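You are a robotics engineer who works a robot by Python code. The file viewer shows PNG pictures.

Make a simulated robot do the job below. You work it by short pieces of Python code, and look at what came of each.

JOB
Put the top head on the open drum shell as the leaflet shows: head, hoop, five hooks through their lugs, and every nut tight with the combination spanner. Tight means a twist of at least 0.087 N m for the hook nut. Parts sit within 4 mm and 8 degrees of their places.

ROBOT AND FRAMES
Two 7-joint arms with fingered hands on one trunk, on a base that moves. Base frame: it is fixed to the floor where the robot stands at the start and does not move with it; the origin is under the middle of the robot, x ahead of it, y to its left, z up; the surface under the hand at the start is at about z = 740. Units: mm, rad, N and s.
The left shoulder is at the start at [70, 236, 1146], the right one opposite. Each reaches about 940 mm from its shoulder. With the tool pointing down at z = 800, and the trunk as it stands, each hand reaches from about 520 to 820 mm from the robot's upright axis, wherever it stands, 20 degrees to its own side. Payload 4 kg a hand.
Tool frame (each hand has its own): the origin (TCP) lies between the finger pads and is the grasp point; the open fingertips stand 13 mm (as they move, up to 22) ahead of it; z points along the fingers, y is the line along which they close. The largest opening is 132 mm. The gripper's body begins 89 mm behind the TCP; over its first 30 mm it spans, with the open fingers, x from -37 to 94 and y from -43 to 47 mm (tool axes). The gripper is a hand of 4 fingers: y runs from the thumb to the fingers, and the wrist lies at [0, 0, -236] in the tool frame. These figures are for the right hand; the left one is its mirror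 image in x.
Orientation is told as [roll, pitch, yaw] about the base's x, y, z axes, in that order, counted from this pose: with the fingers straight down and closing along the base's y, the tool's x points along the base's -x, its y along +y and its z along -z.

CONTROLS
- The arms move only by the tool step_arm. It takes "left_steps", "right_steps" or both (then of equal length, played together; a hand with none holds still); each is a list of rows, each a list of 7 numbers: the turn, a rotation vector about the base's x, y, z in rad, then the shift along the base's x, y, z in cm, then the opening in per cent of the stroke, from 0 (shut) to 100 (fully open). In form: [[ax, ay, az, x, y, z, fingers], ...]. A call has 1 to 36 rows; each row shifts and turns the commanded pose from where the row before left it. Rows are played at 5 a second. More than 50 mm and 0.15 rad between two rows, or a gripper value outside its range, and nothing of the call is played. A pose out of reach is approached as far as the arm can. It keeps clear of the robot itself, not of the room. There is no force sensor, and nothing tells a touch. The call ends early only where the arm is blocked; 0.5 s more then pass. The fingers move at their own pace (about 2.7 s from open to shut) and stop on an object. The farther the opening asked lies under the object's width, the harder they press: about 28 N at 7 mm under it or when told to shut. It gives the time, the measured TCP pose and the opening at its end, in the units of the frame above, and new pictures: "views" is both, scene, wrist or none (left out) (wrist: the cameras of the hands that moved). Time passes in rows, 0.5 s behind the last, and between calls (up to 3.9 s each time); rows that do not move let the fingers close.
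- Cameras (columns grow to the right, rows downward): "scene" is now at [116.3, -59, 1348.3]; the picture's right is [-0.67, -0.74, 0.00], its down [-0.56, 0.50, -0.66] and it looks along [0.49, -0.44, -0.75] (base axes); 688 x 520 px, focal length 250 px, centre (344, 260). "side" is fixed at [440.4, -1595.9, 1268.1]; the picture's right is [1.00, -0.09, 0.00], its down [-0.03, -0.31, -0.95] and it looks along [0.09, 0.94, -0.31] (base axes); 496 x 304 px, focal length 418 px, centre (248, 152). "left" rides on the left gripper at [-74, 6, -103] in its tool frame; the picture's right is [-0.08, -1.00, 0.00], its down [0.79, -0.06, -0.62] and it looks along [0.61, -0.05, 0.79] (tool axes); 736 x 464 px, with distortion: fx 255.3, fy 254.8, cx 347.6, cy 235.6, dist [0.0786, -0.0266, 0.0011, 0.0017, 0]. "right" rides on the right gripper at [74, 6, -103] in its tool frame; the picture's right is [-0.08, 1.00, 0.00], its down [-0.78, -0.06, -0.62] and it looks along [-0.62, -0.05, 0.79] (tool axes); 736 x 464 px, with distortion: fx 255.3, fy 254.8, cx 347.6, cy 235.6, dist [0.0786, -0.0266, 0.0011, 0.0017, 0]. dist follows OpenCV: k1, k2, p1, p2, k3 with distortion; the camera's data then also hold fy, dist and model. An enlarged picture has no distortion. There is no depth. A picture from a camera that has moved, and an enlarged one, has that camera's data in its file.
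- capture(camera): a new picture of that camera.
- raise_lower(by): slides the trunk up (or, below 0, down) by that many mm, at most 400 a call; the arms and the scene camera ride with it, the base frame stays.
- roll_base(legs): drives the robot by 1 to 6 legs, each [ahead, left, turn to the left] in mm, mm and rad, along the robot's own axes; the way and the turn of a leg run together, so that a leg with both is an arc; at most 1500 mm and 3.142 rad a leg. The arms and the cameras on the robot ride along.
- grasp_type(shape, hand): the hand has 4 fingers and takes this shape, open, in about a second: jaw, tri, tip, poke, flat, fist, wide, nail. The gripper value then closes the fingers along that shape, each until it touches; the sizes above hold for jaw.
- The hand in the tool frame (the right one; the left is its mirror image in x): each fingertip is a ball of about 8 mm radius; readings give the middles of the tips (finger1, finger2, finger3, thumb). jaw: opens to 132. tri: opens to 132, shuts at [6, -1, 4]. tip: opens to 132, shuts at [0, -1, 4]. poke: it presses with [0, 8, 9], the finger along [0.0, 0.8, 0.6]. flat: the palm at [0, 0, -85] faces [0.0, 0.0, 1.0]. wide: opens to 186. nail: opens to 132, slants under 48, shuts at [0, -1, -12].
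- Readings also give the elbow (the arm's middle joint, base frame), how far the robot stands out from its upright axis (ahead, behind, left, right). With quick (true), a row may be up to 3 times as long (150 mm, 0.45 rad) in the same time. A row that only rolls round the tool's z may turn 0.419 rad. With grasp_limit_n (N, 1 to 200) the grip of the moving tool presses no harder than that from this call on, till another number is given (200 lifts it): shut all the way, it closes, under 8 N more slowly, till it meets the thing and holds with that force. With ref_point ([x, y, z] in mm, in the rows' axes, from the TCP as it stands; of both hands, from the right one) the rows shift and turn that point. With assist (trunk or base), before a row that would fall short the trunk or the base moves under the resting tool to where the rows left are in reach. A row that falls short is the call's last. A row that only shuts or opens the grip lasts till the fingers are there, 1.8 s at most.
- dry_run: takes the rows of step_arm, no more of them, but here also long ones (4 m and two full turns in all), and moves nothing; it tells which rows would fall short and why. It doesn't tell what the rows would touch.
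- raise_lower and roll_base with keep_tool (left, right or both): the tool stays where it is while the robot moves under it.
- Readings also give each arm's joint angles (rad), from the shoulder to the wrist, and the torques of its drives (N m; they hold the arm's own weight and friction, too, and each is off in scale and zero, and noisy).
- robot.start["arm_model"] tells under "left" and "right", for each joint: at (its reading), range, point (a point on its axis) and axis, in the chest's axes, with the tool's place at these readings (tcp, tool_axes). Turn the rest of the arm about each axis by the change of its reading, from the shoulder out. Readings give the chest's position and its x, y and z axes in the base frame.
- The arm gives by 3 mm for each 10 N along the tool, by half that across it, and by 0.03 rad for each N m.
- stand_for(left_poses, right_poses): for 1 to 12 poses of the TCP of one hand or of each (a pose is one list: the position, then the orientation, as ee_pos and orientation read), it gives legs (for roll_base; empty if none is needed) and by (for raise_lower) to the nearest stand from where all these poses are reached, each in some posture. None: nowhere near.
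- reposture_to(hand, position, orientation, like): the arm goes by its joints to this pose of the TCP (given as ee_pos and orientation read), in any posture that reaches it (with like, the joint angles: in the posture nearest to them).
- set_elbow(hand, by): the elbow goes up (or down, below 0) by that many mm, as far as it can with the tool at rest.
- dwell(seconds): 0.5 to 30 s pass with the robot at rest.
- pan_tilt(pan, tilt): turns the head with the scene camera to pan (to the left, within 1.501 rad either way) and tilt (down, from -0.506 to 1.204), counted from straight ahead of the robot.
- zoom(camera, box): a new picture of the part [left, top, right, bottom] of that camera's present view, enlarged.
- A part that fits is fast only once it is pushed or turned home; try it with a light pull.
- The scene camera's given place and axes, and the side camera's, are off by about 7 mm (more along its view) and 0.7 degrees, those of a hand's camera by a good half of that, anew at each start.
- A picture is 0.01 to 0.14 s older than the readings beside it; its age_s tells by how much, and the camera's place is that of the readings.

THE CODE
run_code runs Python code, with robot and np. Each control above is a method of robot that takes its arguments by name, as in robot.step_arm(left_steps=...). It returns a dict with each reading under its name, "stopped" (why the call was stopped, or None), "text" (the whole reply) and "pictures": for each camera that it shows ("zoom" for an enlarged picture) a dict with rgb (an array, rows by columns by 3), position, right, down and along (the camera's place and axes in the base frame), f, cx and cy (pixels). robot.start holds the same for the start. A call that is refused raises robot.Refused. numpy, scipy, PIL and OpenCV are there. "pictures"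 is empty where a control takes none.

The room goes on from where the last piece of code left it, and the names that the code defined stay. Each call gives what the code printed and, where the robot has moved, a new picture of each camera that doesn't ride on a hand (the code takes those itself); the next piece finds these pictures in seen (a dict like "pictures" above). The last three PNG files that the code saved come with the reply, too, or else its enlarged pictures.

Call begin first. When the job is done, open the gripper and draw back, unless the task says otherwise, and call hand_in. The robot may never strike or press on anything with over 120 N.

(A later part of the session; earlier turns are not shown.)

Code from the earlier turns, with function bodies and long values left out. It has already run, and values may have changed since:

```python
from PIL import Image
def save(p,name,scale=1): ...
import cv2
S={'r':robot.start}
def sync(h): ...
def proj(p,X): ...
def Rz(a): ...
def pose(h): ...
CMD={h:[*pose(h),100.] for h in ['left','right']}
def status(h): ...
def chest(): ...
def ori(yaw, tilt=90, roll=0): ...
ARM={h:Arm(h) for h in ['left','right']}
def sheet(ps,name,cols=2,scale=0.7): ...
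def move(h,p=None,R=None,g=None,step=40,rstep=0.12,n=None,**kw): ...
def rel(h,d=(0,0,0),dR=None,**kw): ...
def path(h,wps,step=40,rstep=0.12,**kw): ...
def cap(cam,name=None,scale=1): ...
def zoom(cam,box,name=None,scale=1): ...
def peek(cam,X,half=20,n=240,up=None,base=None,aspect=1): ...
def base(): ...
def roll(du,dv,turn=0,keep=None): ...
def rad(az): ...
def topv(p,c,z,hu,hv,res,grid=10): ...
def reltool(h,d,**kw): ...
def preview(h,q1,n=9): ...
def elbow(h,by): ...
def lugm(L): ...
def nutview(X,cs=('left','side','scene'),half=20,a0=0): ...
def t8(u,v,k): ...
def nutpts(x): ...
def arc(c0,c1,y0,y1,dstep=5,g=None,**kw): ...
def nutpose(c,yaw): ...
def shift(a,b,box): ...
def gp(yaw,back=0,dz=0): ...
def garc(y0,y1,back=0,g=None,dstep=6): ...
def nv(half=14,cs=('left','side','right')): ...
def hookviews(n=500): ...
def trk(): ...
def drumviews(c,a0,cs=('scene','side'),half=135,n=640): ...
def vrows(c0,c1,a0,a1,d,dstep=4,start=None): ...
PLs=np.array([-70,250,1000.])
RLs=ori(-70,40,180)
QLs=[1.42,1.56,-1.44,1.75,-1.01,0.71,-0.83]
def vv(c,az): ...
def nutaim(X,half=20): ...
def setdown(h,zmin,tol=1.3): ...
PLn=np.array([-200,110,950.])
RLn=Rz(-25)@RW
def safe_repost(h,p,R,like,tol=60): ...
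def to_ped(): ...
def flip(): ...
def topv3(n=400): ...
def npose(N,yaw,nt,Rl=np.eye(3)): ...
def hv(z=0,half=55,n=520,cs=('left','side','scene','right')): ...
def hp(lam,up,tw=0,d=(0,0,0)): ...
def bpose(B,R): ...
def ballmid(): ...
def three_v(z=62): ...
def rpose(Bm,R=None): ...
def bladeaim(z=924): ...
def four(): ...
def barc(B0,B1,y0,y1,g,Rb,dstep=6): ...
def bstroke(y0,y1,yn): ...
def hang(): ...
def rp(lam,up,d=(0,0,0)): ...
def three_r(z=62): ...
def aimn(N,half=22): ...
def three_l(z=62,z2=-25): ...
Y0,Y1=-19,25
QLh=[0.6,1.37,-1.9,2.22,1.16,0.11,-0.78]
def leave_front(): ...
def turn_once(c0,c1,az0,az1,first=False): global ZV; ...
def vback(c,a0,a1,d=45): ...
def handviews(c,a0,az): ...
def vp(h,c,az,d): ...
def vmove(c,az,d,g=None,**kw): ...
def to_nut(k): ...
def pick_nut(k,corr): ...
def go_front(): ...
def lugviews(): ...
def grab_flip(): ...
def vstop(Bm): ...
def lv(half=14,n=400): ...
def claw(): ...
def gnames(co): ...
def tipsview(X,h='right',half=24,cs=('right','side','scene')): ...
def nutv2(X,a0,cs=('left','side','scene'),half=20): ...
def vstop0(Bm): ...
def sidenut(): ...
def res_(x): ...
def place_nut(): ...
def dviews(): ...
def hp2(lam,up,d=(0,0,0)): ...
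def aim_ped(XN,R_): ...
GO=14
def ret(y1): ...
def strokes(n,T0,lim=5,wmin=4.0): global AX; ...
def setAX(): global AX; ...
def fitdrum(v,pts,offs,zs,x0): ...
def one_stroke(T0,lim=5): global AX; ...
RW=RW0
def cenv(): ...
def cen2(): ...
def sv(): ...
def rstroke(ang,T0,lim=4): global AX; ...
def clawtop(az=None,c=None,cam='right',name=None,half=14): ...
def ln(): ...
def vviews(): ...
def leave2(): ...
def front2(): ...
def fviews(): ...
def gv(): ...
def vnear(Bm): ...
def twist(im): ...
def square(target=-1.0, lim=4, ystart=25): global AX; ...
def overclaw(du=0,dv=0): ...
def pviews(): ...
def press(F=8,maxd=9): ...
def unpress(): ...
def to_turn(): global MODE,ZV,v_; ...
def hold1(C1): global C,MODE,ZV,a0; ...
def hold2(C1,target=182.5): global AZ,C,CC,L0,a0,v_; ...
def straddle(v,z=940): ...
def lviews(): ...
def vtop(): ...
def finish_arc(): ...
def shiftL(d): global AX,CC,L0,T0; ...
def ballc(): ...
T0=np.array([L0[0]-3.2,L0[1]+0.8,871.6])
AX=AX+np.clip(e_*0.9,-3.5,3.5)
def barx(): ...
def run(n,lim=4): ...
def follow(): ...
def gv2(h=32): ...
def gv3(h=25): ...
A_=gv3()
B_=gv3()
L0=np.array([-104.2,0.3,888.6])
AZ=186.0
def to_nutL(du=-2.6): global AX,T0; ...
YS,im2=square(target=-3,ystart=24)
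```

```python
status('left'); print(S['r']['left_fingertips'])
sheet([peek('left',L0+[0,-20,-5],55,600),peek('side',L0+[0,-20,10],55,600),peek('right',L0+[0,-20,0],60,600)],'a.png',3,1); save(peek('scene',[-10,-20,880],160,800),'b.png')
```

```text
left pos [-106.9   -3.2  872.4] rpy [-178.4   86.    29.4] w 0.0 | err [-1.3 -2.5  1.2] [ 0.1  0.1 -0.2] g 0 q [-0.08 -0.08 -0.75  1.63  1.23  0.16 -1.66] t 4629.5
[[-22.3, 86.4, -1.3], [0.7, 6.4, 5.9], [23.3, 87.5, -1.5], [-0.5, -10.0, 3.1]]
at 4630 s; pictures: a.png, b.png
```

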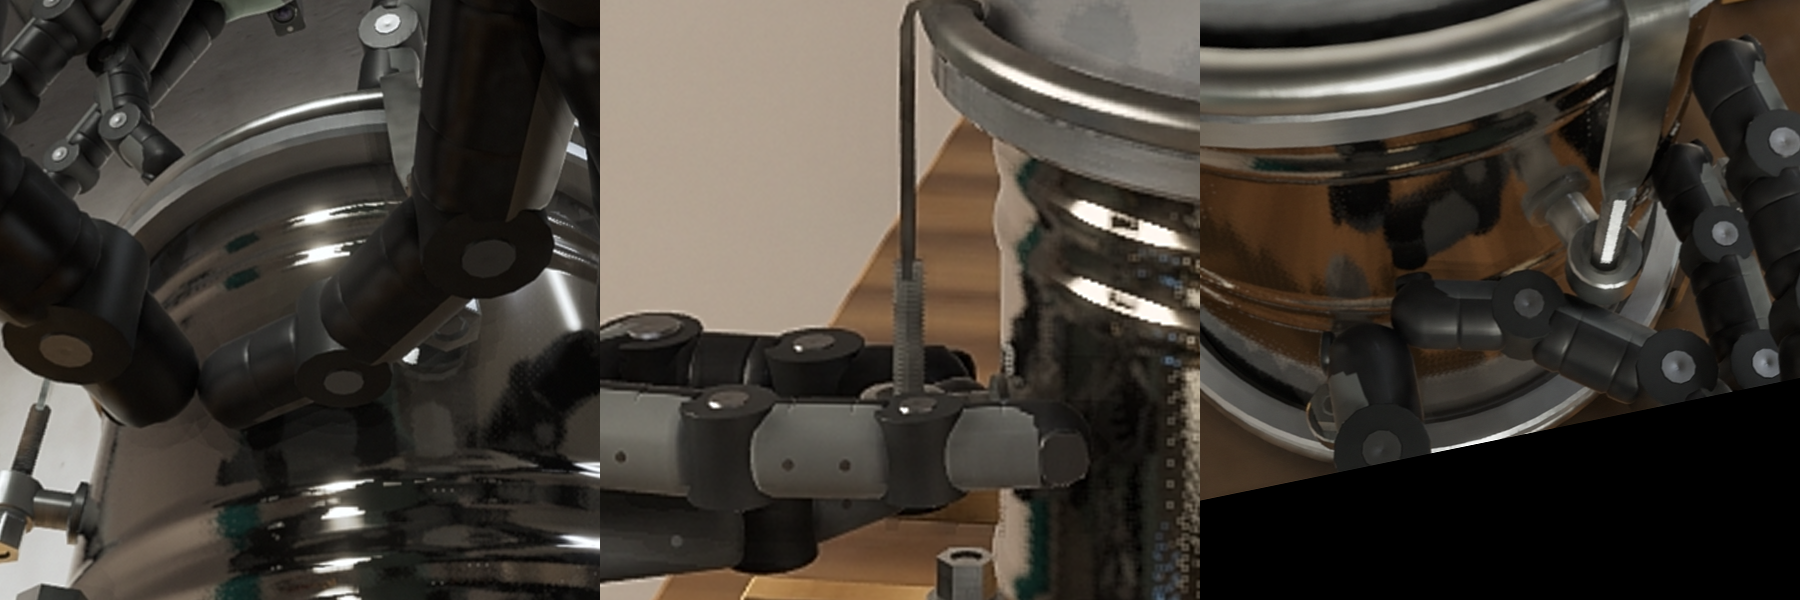

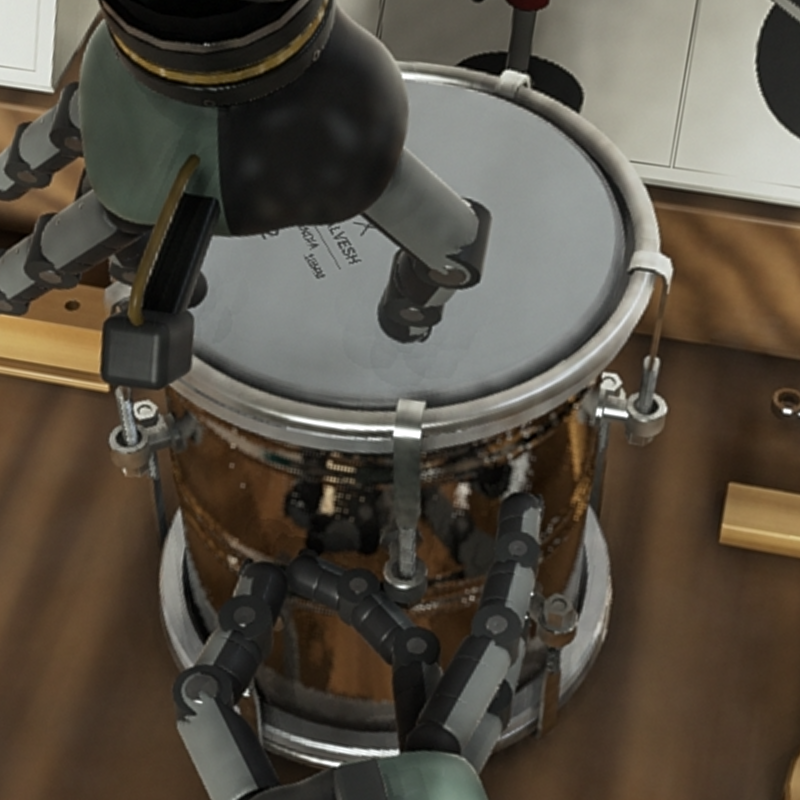

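```python
sync('left'); reltool('left',[0,0,-55],step=10,q=True); move('left',[-185,-10,885],RW,g=15,step=15,rstep=0.08,q=True)
sync('right'); path('right',[([-130,-20,1020],ori(10,60,0),22),([-130,-230,1000],ori(50,52,0),31)],step=30,rstep=0.1,q=True)
C=np.array([0.,-10.]); v_=peek('scene',[C[0],C[1],880],135,800); vs=peek('side',[0,-10,900],125,800,aspect=1.2)
sheet([v_,vs],'a.png',2,1)
```

```text
at 4636 s; pictures: scene, side, a.png
```

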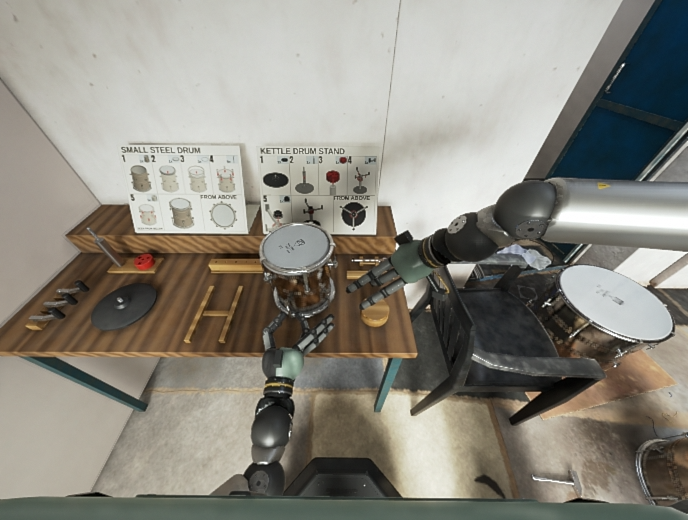

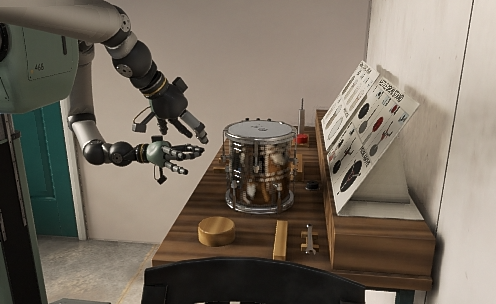

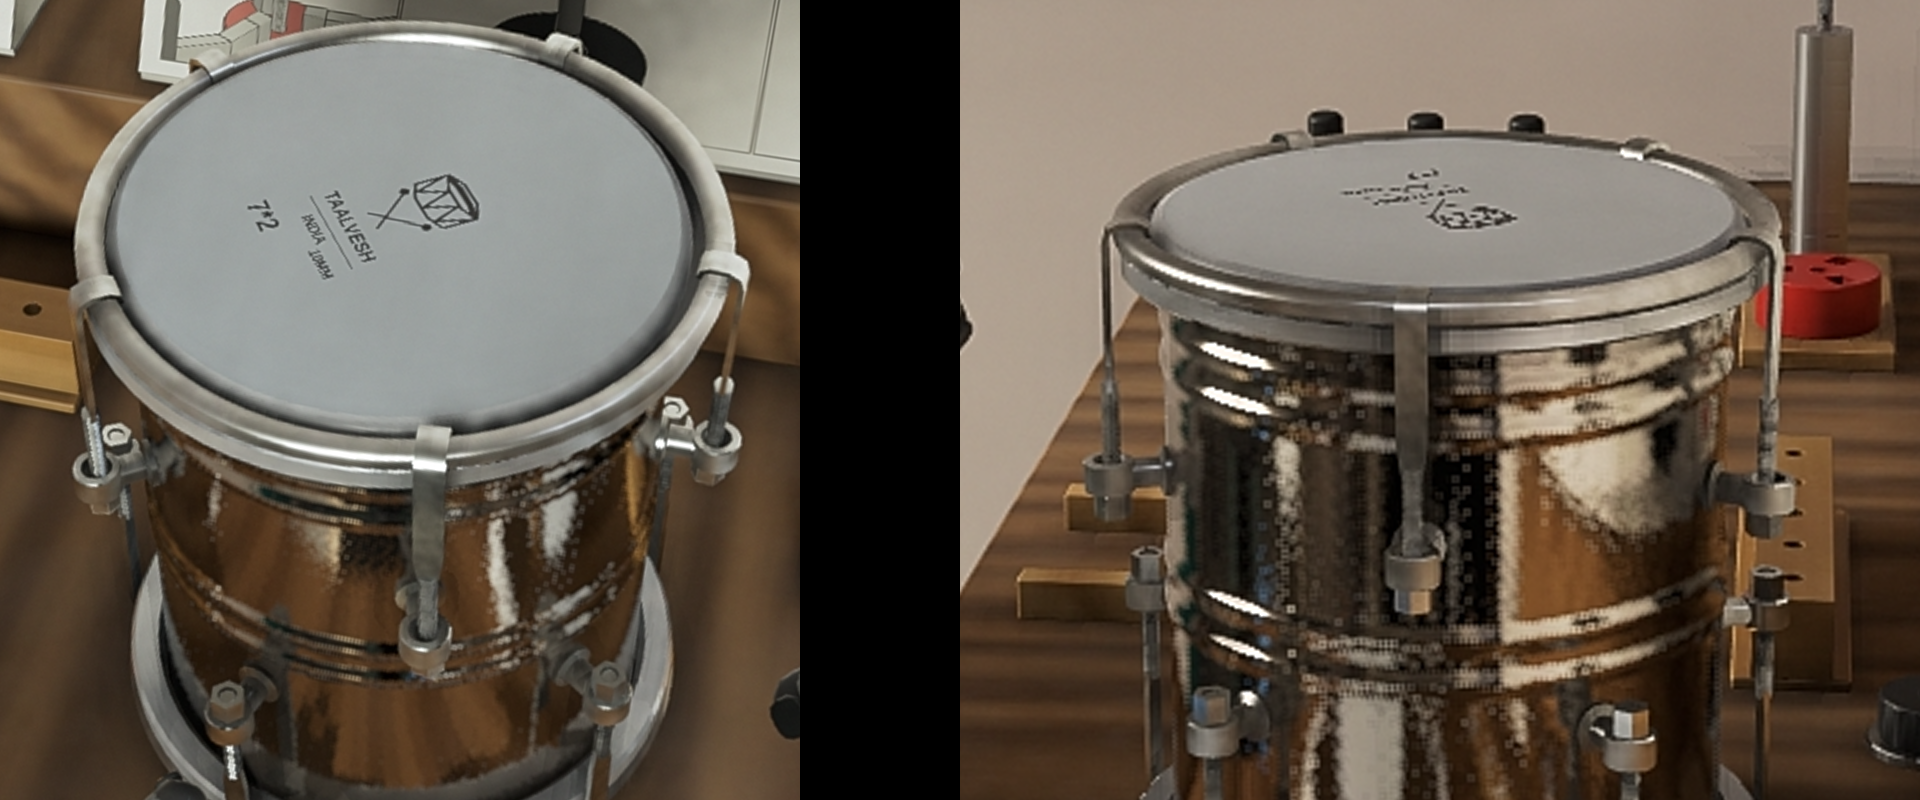

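```python
C,aB=fitdrum(v_,[(97,470),(425,635),(718,437),(228,692),(610,678)],[-72,0,72,-36,36],[888.6,888.6,888.6,835,835],[0,-10,200])
print(C,aB)
```

```text
[ -0.  -11.1 198.4] [ 0.5  0.3  1.2  0.1 -1.1 -0.2 -1.4 -0.2  0.9 -0. ]
[ -0.011 -11.087] 198.3562667592439
at 4636 s; pictures: none, as the robot has not moved
```

```python
move('left',PLn,RLn,g=31,step=30,q=True)
safe_repost('left',PLn,RLn,QLh,90)
move('left',PLs+[-97,-10,0],RLs,step=30,rstep=0.1,q=True)
b_,_=base(); roll(-556-b_[0],-134-b_[1])
safe_repost('left',PLs,RLs,QLs,90)
C=np.array([1.0,-11.0]); a0=198.4; MODE={'left':'shut','right':'V'}; ZV=852.
vmove(C,110,70,step=30,rstep=0.1,grasp_limit_n=200,q=True)
vmove(C,110,45,n=4,q=True)
vback(C,110,a0-109)
vmove(C,a0-109,20,step=12,q=True)
sheet(drumviews(C,a0,cs=('scene',),n=400)+handviews(C,a0,a0-109),'a.png',3,0.85)
```

```text
q [ 0.05  1.37 -1.26  2.24  1.02  0.12 -0.81] e 0.0 dev 8
left pos [-199.8  110.1  948.9] rpy [177.7  85.9 -27.4] w 40.7 | err [ 0.2  0.1 -1.1] [-0.2  0.  -0. ] g 31 q [-0.01  1.36 -1.2   2.23  1.01  0.13 -0.81] t 4640.2
base (array([-562.272, -134.058]), np.float64(-0.028647889756541187))
left pos [ -71.2  251.  1000.3] rpy [ -0.2  50.2 110. ] w 40.8 | err [0. 0. 0.] [0. 0. 0.] g 31 q [-0.12  1.92 -0.3   1.83 -0.31  0.85 -0.52] t 4645.2
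right pos [ -35.5 -220.1  999.9] rpy [  0.3 -37.8  49.6] w 40.8 | err [0. 0. 0.] [0. 0. 0.] g 31 q [ 2.    0.9  -2.01  2.23 -0.73 -0.13  0.42] t 4645.2
q [ 1.24  1.56 -1.26  1.75 -1.01  0.71 -0.82] e 0.0 dev 40
left pos [ -70.7  249.2 1000.6] rpy [ -0.1  50.2 110.2] w 40.8 | err [-0.7 -0.8  0.6] [-0.2 -0.1  0.2] g 31 q [ 0.74  1.58 -0.75  1.76 -0.99  0.72 -0.81] t 4648.6
at 4656 s; pictures: scene, side, a.png
```

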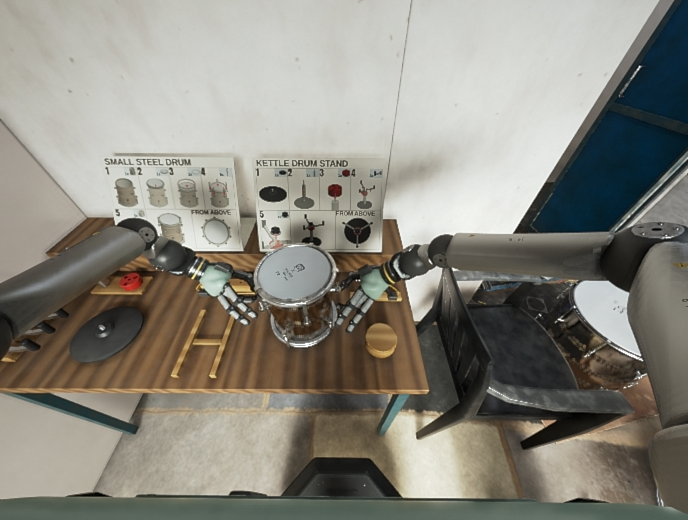

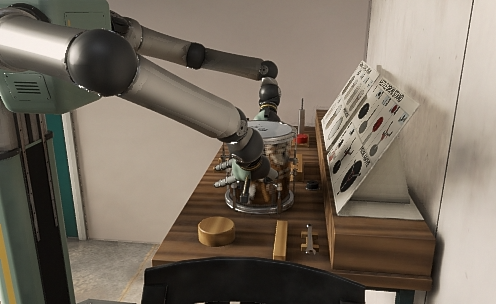

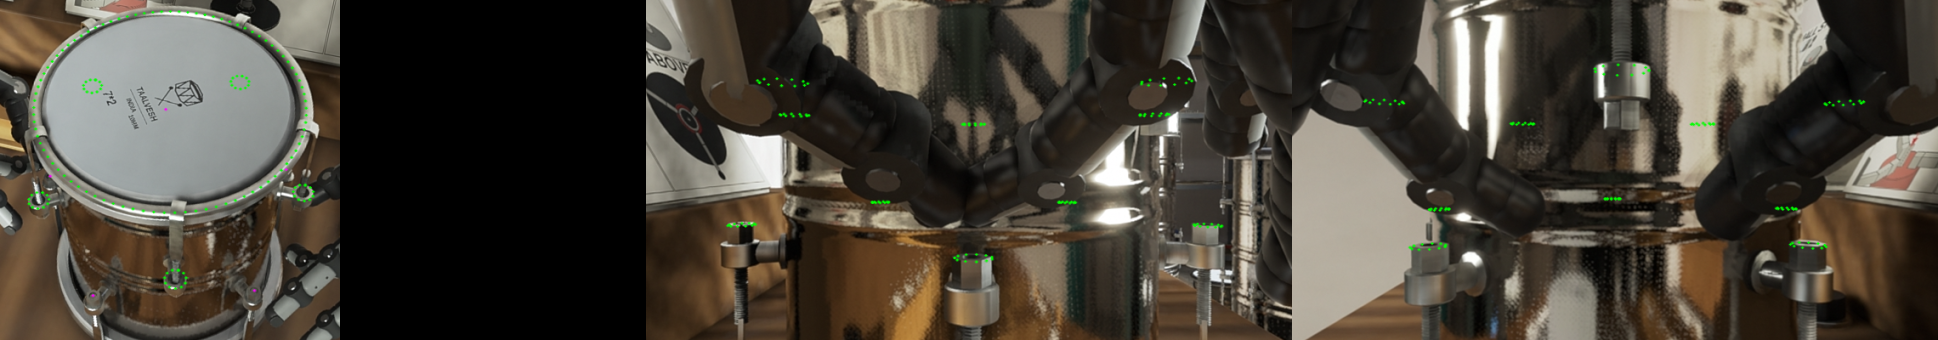

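```python
C1=np.array([0.5,0.0]); ims=turn_once(C,C1,89.4,114.0); C=np.array([1.5,-1.0]); a0=198.4-72+23.8; vback(C,114,a0-72.5)
MODE={'left':'V','right':'shut'}; ZV=852.
vmove(C,a0-72.5,45,n=8,grasp_limit_n=200,q=True); vmove(C,a0-72.5,20,step=12,q=True)
sheet(drumviews(C,a0,cs=('scene',),n=400)+handviews(C,a0,a0-72.5),'a.png',3,0.85)
```

```text
at 4674 s; pictures: scene, side, a.png
```

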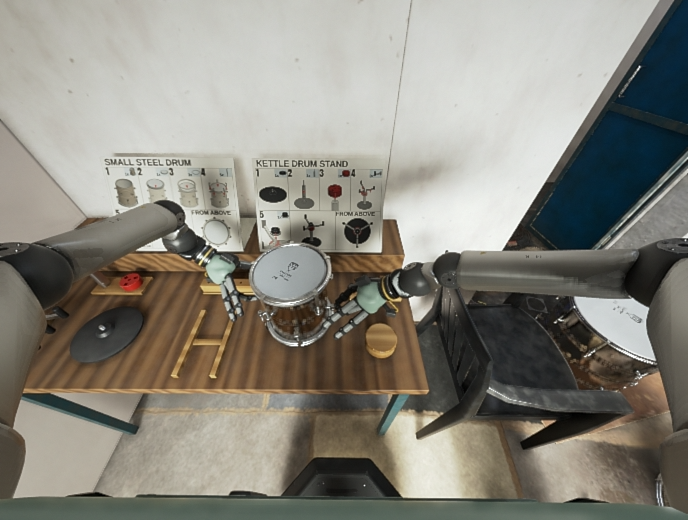

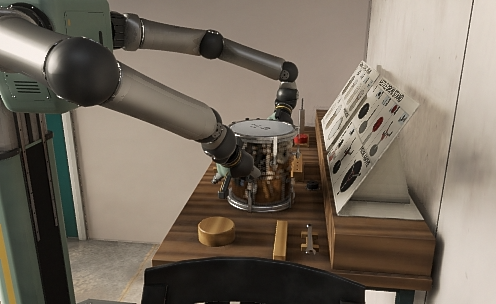

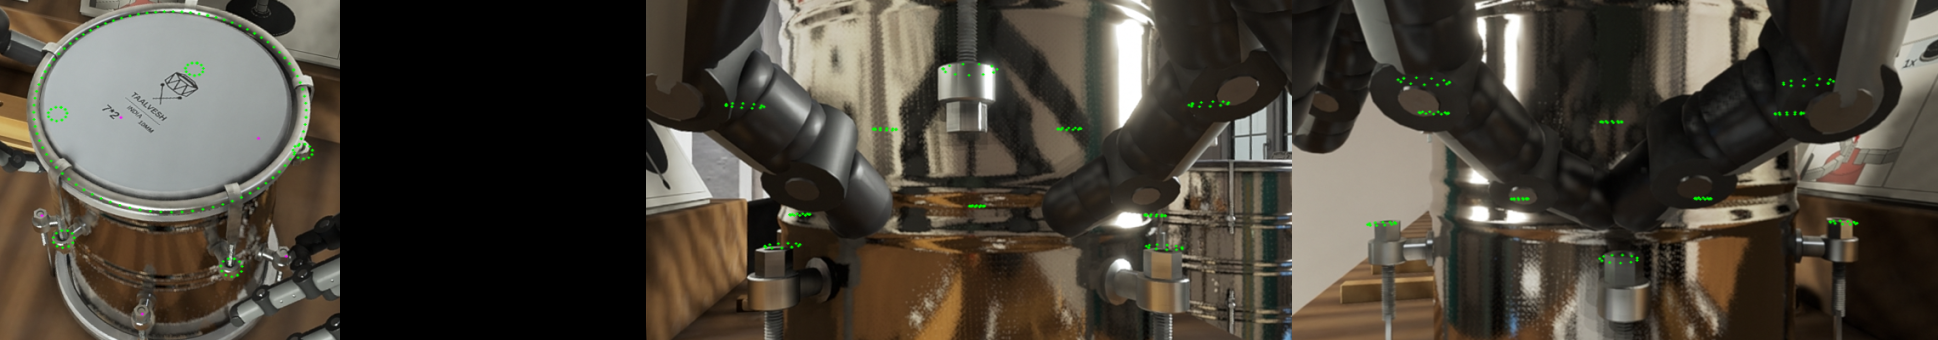

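```python
C=np.array([2.8,-0.5]); a0=150.4
hold2([-2.0,1.0],183.0); front2(); sheet(fviews(),'a.png',4,1); print(twist(clawtop()))
```

```text
[-104.154   -3.063  888.6  ]
base (array([-649.994, -146.511]), np.float64(-0.2578310078088707))
left pos [-174.   157.2  904.7] rpy [ -0.2  50.1 111.7] w 40.9 | err [0. 0. 0.] [0. 0. 0.] g 31 q [ 0.87  1.53 -1.19  1.94 -0.63  0.47 -0.69] t 4693.2
right pos [ -81.5 -302.5 1027.2] rpy [  0.2 -35.3  54.9] w 28.9 | err [0. 0. 0.] [0. 0. 0.] g 22 q [ 2.11  0.97 -2.08  2.02 -0.77  0.18  0.17] t 4693.2
q [-0.28  1.34 -0.9   2.25  0.94  0.15 -0.83] e 0.0 dev 7
left pos [-199.7  109.5  951. ] rpy [177.7  86.1 -27.2] w 18.6 | err [ 0.3 -0.5  1. ] [-0.1  0.2  0. ] g 15 q [-0.29  1.35 -0.89  2.25  0.94  0.15 -0.82] t 4697.9
right pos [-81.3  -2.6 997.9] rpy [ -0.3 -17.7   3.2] w 58.6 | err [-0.7 -0.4  1.7] [-0.3  0.3  0.1] g 45 q [ 2.   -0.24 -1.91  1.28 -1.23  0.21  1.48] t 4703.4
(np.float64(-3.4882770492214292), np.float64(-1.2652675707377585), np.float64(-3.775))
at 4703 s; pictures: scene, side, b.png, a.png
```

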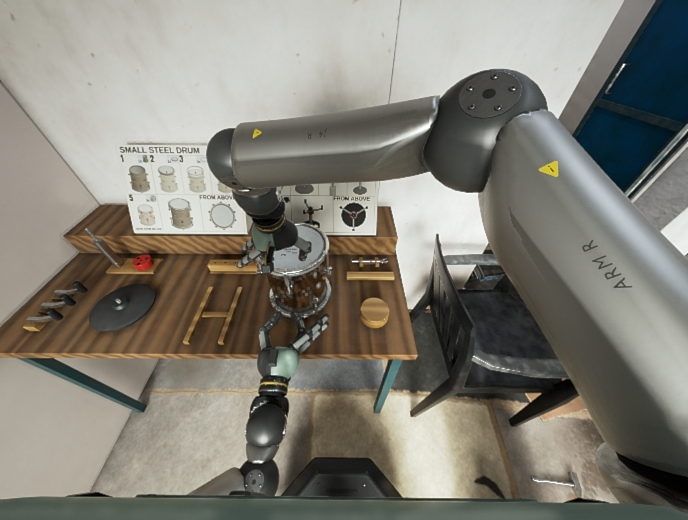

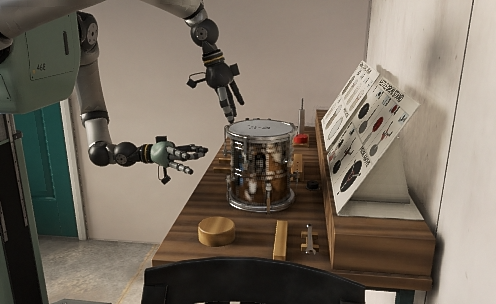

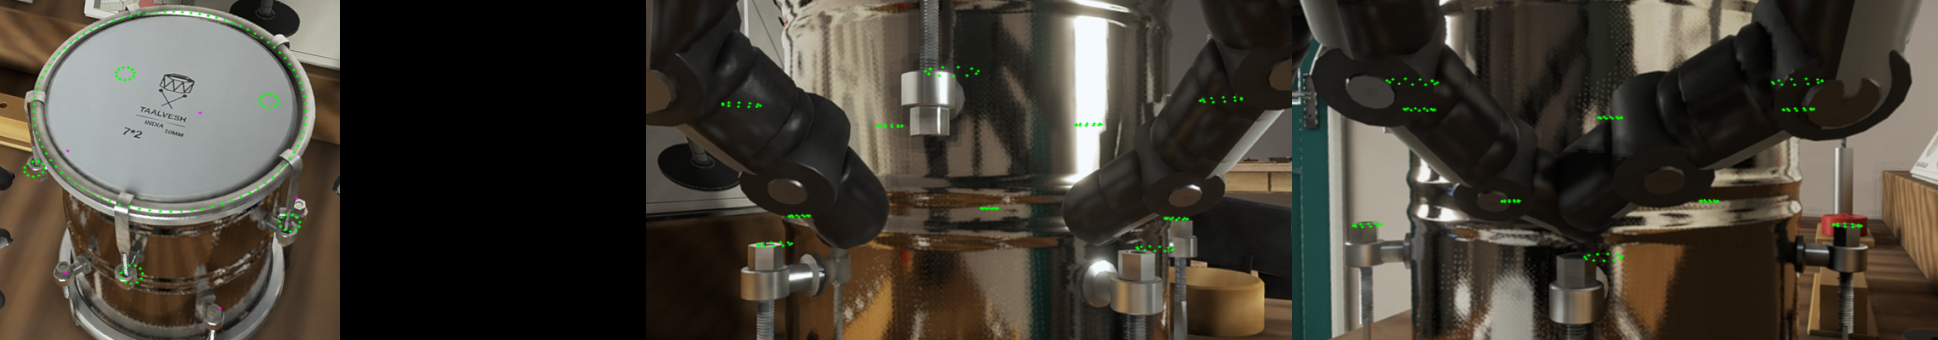

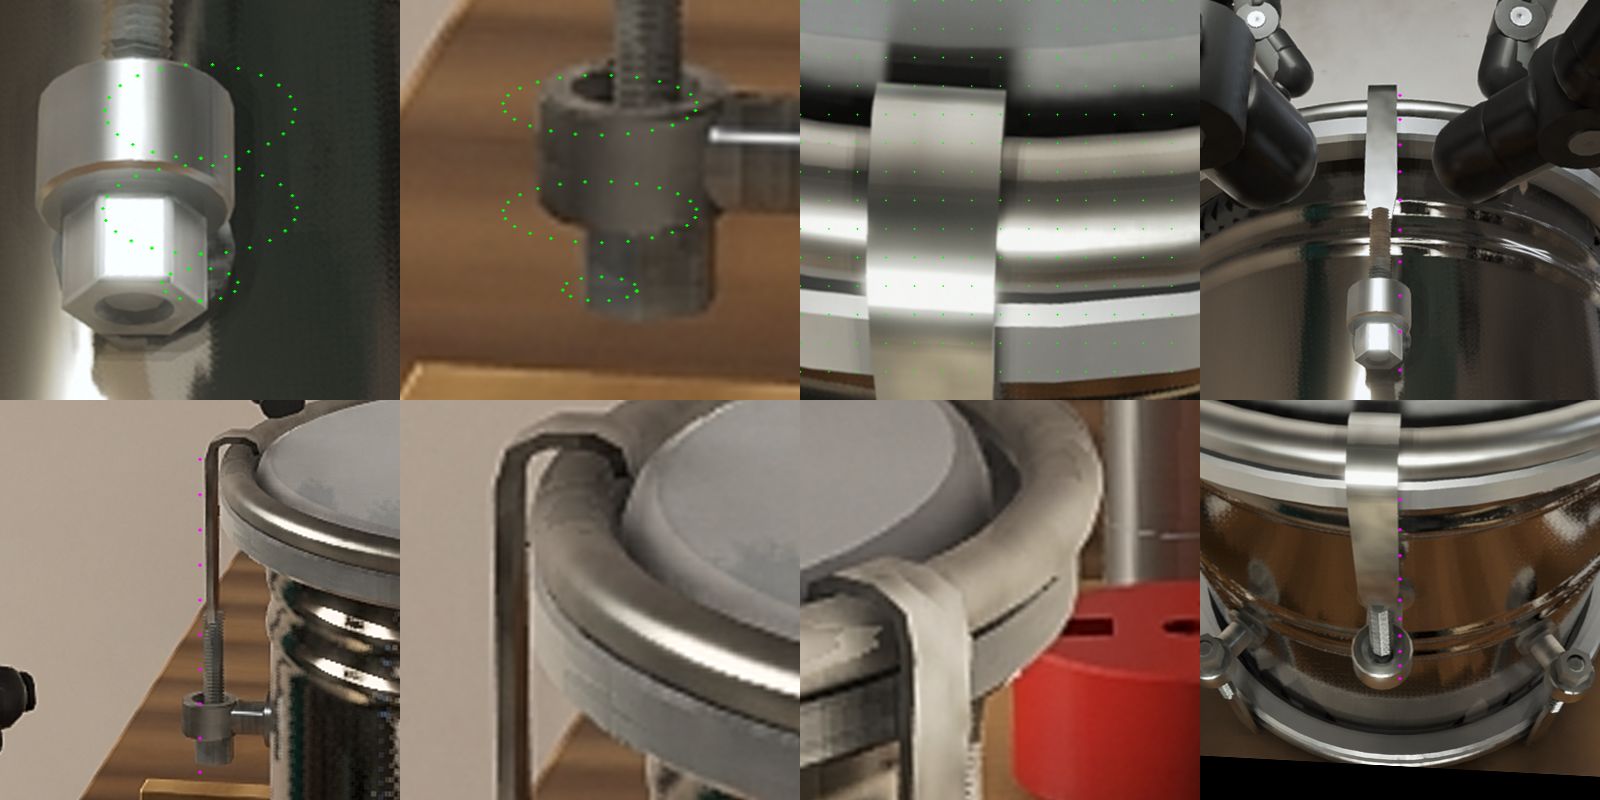

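```python
L0=np.array([-102.3,2.0,888.6]); AZ=179.8; CC=np.array([4.0,1.6])
sync('left'); sync('right'); leave2()
move('right',[60,-250,900],ori(20,80),g=60,step=30,rstep=0.1)
move('right',[110,-248,850],ori(0,90),step=20,rstep=0.1)
b_=cap('right'); 
def ztop(cam,c,z,hu,hv,res,grid=10):
    b=cap(cam); H,W=b['rgb'].shape[:2]; uv=proj(b,np.array([[c[0]+i*hu,c[1]+j*hv,z] for i in(-1,1) for j in(-1,1)])); lo=uv.min(0)-2;hi=uv.max(0)+2; cc=(lo+hi)/2; hw=np.maximum((hi-lo)/2,[W/12,H/12])
    return topv(zoom(cam,[*np.maximum(cc-hw,0),*np.minimum(cc+hw,[W,H])]),c,z,hu,hv,res,grid)
Image.fromarray(ztop('right',[146,-245],760,35,90,0.1)).save('a.png')
sheet([peek('right',[146,-182,758],22,600),peek('right',[146,-303,758],22,600),peek('side',[146,-240,758],40,600)],'b.png',3,1)
```

```text
q [ 0.04  1.38 -1.26  2.24  1.03  0.13 -0.81] e 0.0 dev 2
left pos [-198.8  110.8  949.3] rpy [-179.    85.9  -24. ] w 38.7 | err [ 1.2  0.8 -0.7] [ 0.  -0.1  0. ] g 31 q [-0.    1.38 -1.22  2.24  1.03  0.14 -0.81] t 4710.2
base (array([-558.708, -130.787]), np.float64(-0.028647889756541187))
left pos [-73.6 253.9 998.1] rpy [  0.1  50.  110.1] w 38.7 | err [0. 0. 0.] [0. 0. 0.] g 31 q [-0.14  1.98 -0.36  1.84 -0.18  0.86 -0.46] t 4714.7
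right pos [ -37.1 -216.6 1000. ] rpy [  0.2 -38.2  50. ] w 40.7 | err [0. 0. 0.] [0. 0. 0.] g 31 q [ 2.04  0.88 -2.07  2.24 -0.69 -0.14  0.44] t 4714.7
q [ 1.23  1.57 -1.25  1.76 -1.01  0.71 -0.82] e 0.0 dev 46
left pos [-70.3 250.6 999.8] rpy [  0.1  50.  110.1] w 38.7 | err [-0.3  0.6 -0.2] [0.  0.1 0. ] g 31 q [ 0.77  1.57 -0.78  1.76 -1.    0.71 -0.82] t 4718.7
right pos [  62.8 -251.2  900.2] rpy [-0.2 -9.7 20. ] w 76.8 | err [ 2.8 -1.2  0.2] [-0.2  0.2 -0. ] g 60 q [ 1.88  0.38 -2.12  1.55 -1.02  0.17  0.83] t 4720.8
right pos [ 112.3 -249.2  848.9] rpy [-0.1 -0.2  0.1] w 76.8 | err [ 2.3 -1.2 -1.1] [-0.1 -0.2  0.1] g 60 q [ 1.7   0.1  -2.18  0.93 -1.14  0.44  0.89] t 4722.1
at 4722 s; pictures: scene, side, a.png, b.png
```

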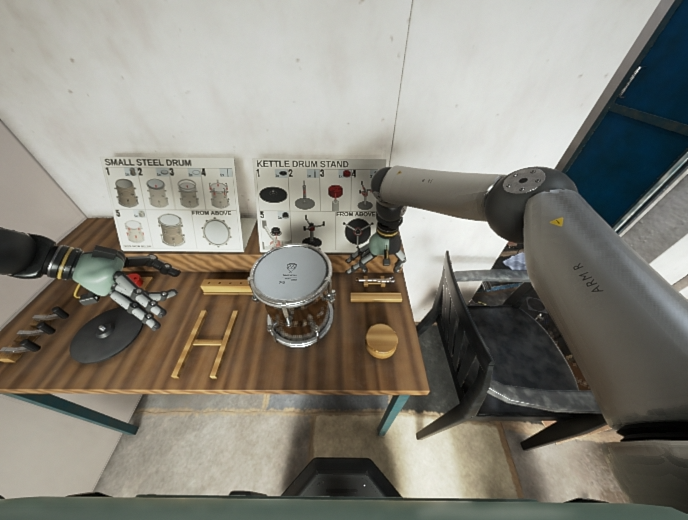

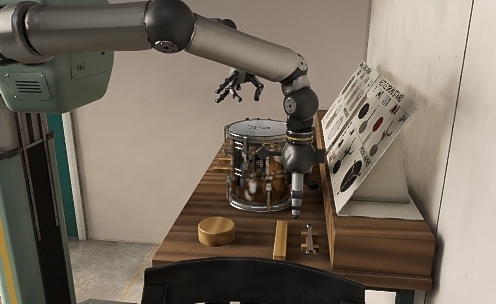

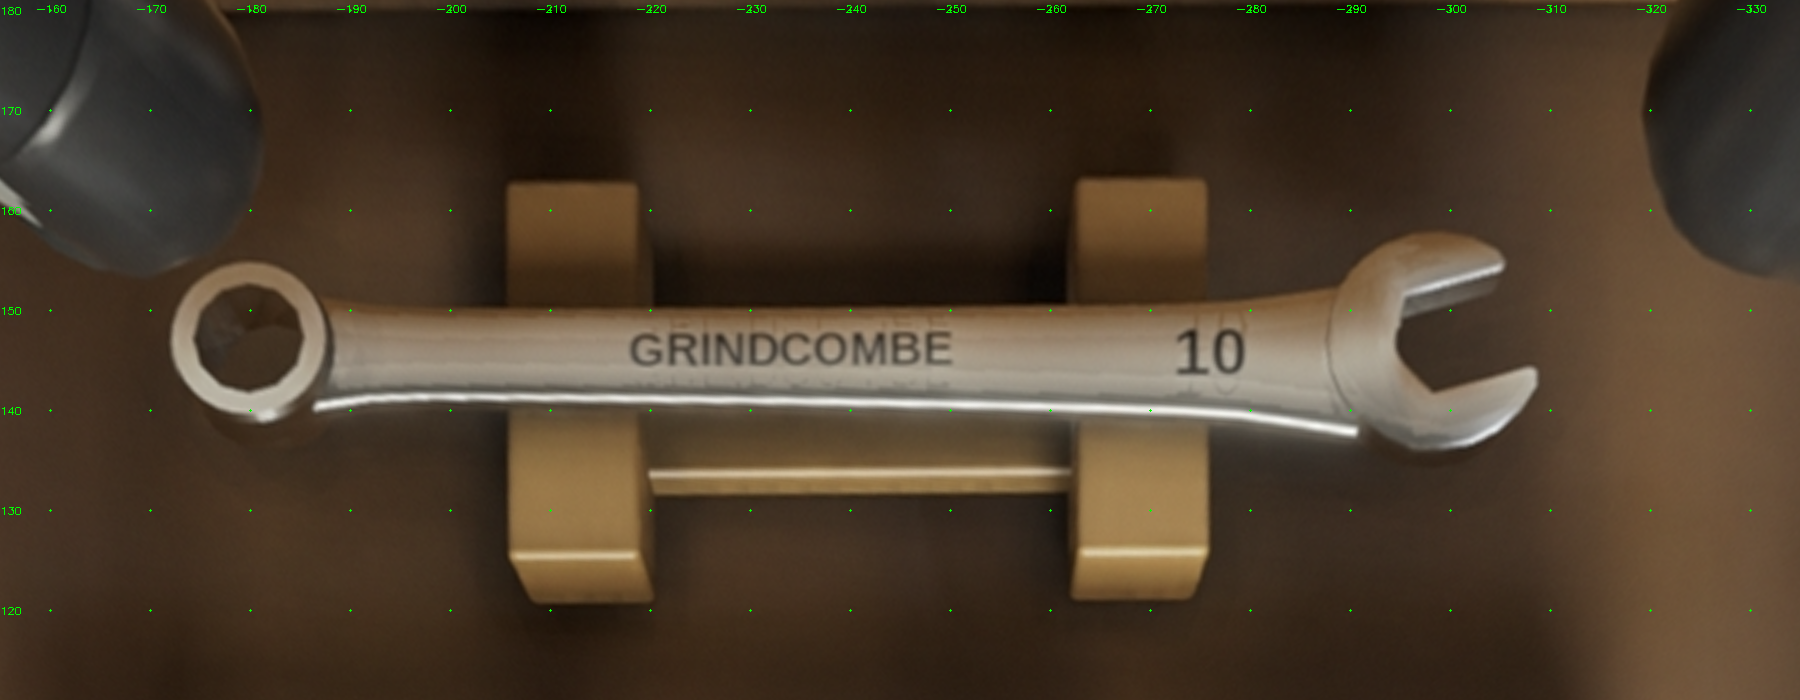

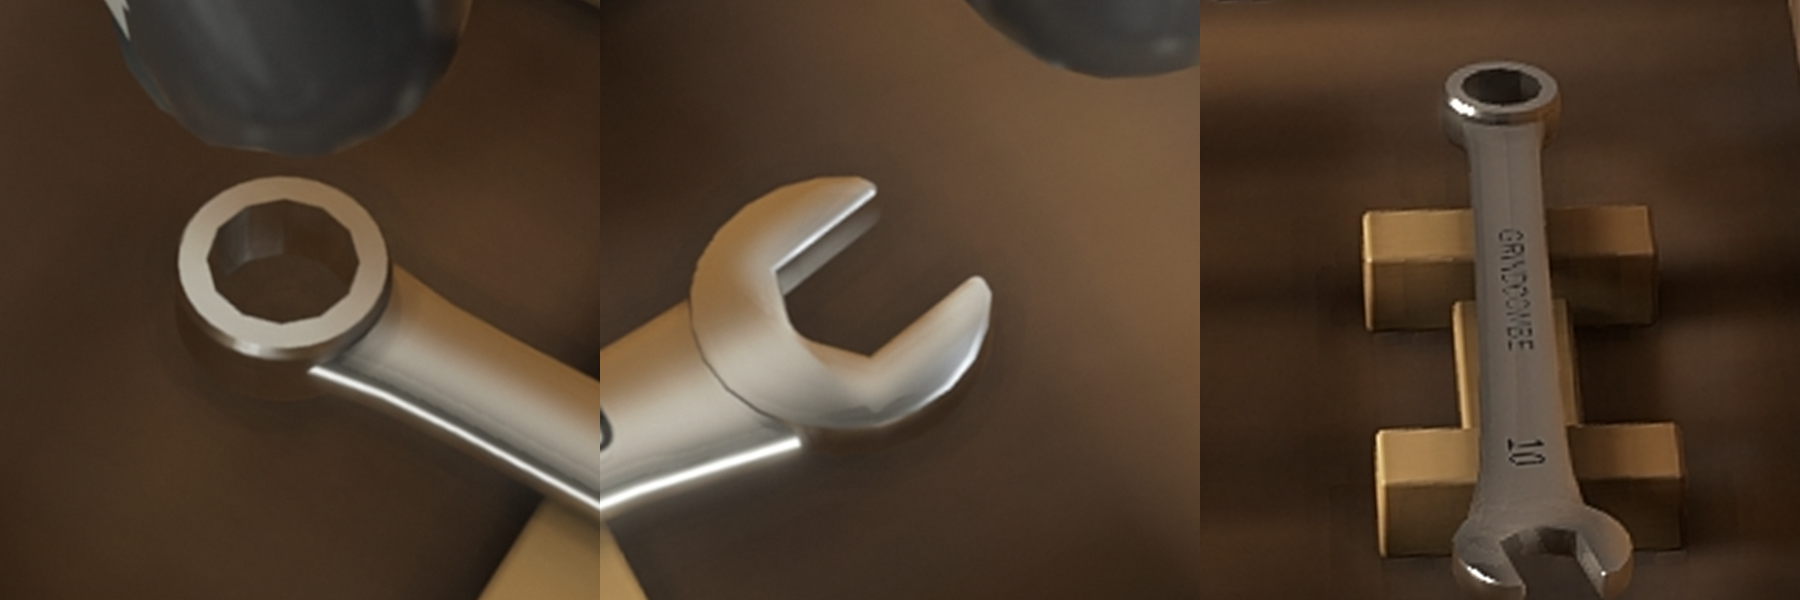

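```python
import inspect
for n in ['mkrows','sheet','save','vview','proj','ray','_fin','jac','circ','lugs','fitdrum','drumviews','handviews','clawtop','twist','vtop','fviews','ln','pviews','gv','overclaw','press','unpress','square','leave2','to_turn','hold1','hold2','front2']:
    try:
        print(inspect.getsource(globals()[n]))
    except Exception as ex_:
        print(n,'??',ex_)
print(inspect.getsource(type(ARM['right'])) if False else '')
a_=cap('scene');b_=cap('side');c_=cap('right');d_=cap('left')
sheet([a_['rgb'],b_['rgb'],c_['rgb'],d_['rgb']],'a.png',2,1)
status('right');status('left');print(base(),chest()[0])
```

```text
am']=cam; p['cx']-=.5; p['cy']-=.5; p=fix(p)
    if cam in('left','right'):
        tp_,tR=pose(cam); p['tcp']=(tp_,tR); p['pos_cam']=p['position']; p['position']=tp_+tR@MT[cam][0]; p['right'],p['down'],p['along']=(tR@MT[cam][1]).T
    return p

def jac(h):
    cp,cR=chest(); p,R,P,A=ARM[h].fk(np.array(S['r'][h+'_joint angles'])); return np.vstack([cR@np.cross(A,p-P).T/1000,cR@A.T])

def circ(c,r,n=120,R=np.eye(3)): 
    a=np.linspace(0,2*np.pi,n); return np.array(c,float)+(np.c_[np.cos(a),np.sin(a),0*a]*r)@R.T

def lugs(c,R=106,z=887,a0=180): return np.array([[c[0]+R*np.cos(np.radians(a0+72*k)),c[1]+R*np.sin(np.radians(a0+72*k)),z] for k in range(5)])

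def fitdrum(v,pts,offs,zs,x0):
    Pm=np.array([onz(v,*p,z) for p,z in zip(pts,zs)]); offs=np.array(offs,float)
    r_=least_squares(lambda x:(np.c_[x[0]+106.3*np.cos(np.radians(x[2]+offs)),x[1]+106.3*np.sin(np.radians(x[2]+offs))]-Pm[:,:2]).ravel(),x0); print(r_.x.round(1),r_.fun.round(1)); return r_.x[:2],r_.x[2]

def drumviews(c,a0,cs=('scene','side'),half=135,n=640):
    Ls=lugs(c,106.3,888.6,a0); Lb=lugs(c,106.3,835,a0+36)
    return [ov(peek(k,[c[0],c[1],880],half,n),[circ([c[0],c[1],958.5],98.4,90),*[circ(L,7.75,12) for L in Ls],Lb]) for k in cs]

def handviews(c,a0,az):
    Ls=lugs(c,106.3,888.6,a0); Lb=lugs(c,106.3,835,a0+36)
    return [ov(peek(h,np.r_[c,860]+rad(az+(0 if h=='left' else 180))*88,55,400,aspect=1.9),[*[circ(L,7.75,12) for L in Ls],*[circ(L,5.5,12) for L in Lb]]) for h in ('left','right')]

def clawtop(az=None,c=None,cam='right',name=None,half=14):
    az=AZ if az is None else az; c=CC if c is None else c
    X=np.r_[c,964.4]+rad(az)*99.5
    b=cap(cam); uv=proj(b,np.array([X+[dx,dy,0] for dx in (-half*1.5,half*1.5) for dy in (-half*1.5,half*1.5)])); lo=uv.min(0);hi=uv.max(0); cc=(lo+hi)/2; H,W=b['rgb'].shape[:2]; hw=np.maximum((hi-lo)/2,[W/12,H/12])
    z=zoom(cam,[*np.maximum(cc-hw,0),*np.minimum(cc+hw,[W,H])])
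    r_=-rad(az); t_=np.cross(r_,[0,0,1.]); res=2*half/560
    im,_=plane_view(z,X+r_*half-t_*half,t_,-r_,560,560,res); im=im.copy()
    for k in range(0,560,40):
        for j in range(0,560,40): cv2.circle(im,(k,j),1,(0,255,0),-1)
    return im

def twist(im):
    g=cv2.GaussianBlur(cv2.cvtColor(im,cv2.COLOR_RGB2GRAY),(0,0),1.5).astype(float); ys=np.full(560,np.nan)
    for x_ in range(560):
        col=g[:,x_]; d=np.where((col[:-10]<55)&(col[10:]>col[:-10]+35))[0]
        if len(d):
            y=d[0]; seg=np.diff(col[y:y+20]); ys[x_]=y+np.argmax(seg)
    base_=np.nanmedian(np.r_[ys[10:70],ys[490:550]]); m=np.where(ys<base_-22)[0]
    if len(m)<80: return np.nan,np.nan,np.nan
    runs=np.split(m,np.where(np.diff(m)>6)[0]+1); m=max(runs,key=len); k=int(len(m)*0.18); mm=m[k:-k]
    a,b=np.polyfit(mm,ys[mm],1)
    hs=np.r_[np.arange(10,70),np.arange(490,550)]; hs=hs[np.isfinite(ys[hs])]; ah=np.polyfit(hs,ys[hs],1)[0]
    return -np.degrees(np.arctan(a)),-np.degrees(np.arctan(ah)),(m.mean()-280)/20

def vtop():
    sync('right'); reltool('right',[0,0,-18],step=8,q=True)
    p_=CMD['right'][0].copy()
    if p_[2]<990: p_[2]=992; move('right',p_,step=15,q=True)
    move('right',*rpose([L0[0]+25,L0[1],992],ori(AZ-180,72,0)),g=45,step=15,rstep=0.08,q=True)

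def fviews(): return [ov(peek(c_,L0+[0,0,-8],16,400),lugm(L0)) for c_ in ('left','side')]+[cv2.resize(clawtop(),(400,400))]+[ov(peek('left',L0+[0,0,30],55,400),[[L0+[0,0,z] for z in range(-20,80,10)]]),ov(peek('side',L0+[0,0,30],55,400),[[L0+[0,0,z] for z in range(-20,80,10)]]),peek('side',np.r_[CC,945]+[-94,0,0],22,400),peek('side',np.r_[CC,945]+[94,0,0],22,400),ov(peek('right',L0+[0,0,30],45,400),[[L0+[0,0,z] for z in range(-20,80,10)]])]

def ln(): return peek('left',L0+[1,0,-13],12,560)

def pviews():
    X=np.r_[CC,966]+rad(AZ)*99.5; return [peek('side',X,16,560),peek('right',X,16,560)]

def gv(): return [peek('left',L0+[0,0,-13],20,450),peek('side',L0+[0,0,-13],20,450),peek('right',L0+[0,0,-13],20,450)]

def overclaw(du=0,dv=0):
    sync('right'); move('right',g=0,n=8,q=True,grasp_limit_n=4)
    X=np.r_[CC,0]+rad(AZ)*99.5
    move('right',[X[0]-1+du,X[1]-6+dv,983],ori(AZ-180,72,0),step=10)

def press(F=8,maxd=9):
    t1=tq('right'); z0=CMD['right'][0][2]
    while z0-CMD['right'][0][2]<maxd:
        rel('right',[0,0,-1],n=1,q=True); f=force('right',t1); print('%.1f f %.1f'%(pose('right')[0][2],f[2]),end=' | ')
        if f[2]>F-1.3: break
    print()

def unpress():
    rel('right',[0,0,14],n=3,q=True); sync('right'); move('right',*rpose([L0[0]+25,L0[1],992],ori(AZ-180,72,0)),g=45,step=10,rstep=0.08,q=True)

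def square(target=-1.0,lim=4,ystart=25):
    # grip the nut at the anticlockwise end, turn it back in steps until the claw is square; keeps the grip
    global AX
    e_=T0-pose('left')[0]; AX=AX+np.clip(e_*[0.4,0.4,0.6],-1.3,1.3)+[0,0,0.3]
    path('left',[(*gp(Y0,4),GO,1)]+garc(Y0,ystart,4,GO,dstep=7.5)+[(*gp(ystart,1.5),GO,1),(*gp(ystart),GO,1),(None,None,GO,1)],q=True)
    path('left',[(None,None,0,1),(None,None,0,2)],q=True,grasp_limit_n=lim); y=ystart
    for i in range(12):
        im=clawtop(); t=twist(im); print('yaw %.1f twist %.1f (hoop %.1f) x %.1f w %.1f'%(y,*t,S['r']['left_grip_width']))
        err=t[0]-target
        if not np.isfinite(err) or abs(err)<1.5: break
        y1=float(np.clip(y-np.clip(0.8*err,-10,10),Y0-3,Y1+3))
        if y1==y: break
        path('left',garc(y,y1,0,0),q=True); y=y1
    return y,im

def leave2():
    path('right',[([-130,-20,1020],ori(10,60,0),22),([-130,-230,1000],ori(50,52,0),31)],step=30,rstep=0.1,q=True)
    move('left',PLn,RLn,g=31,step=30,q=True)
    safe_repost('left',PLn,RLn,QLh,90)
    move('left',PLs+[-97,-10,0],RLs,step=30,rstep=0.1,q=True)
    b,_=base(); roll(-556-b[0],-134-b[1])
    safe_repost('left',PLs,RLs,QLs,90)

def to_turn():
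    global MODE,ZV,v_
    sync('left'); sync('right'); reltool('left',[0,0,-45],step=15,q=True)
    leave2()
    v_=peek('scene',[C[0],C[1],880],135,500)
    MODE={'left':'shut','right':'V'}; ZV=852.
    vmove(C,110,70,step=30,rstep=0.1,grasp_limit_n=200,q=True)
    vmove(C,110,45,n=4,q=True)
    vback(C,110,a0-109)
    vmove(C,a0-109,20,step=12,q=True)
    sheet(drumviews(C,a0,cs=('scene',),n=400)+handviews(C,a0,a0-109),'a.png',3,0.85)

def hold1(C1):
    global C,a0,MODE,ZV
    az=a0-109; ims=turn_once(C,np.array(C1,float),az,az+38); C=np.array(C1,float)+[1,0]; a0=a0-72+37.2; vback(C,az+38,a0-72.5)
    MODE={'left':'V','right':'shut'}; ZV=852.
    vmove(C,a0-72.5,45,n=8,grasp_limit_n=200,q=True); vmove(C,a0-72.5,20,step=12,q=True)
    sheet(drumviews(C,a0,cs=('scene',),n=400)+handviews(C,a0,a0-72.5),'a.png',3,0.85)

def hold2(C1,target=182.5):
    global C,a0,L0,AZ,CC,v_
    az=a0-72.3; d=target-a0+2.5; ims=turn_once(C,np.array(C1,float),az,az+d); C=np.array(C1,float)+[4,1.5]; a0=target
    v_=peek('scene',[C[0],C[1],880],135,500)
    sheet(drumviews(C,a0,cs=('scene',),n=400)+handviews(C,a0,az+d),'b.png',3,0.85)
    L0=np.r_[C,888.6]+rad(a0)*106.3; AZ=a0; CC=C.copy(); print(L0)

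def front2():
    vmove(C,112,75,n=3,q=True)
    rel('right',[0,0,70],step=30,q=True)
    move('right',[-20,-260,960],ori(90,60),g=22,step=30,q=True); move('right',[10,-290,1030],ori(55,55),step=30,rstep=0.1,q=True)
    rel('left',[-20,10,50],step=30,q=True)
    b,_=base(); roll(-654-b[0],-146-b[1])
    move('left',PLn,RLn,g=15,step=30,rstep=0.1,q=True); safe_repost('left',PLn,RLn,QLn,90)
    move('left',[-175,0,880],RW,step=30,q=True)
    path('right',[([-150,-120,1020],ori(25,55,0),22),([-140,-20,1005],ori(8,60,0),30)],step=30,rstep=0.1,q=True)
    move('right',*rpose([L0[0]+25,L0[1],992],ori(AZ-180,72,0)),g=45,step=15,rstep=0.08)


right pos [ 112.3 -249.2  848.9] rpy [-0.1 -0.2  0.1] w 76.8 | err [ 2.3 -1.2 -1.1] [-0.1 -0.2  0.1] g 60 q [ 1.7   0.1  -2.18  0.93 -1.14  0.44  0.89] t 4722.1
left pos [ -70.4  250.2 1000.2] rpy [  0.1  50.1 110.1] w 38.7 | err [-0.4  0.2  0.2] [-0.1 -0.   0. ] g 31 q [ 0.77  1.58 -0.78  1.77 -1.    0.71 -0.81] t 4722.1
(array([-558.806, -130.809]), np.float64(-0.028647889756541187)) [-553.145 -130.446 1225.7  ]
at 4722 s; pictures: a.png
```

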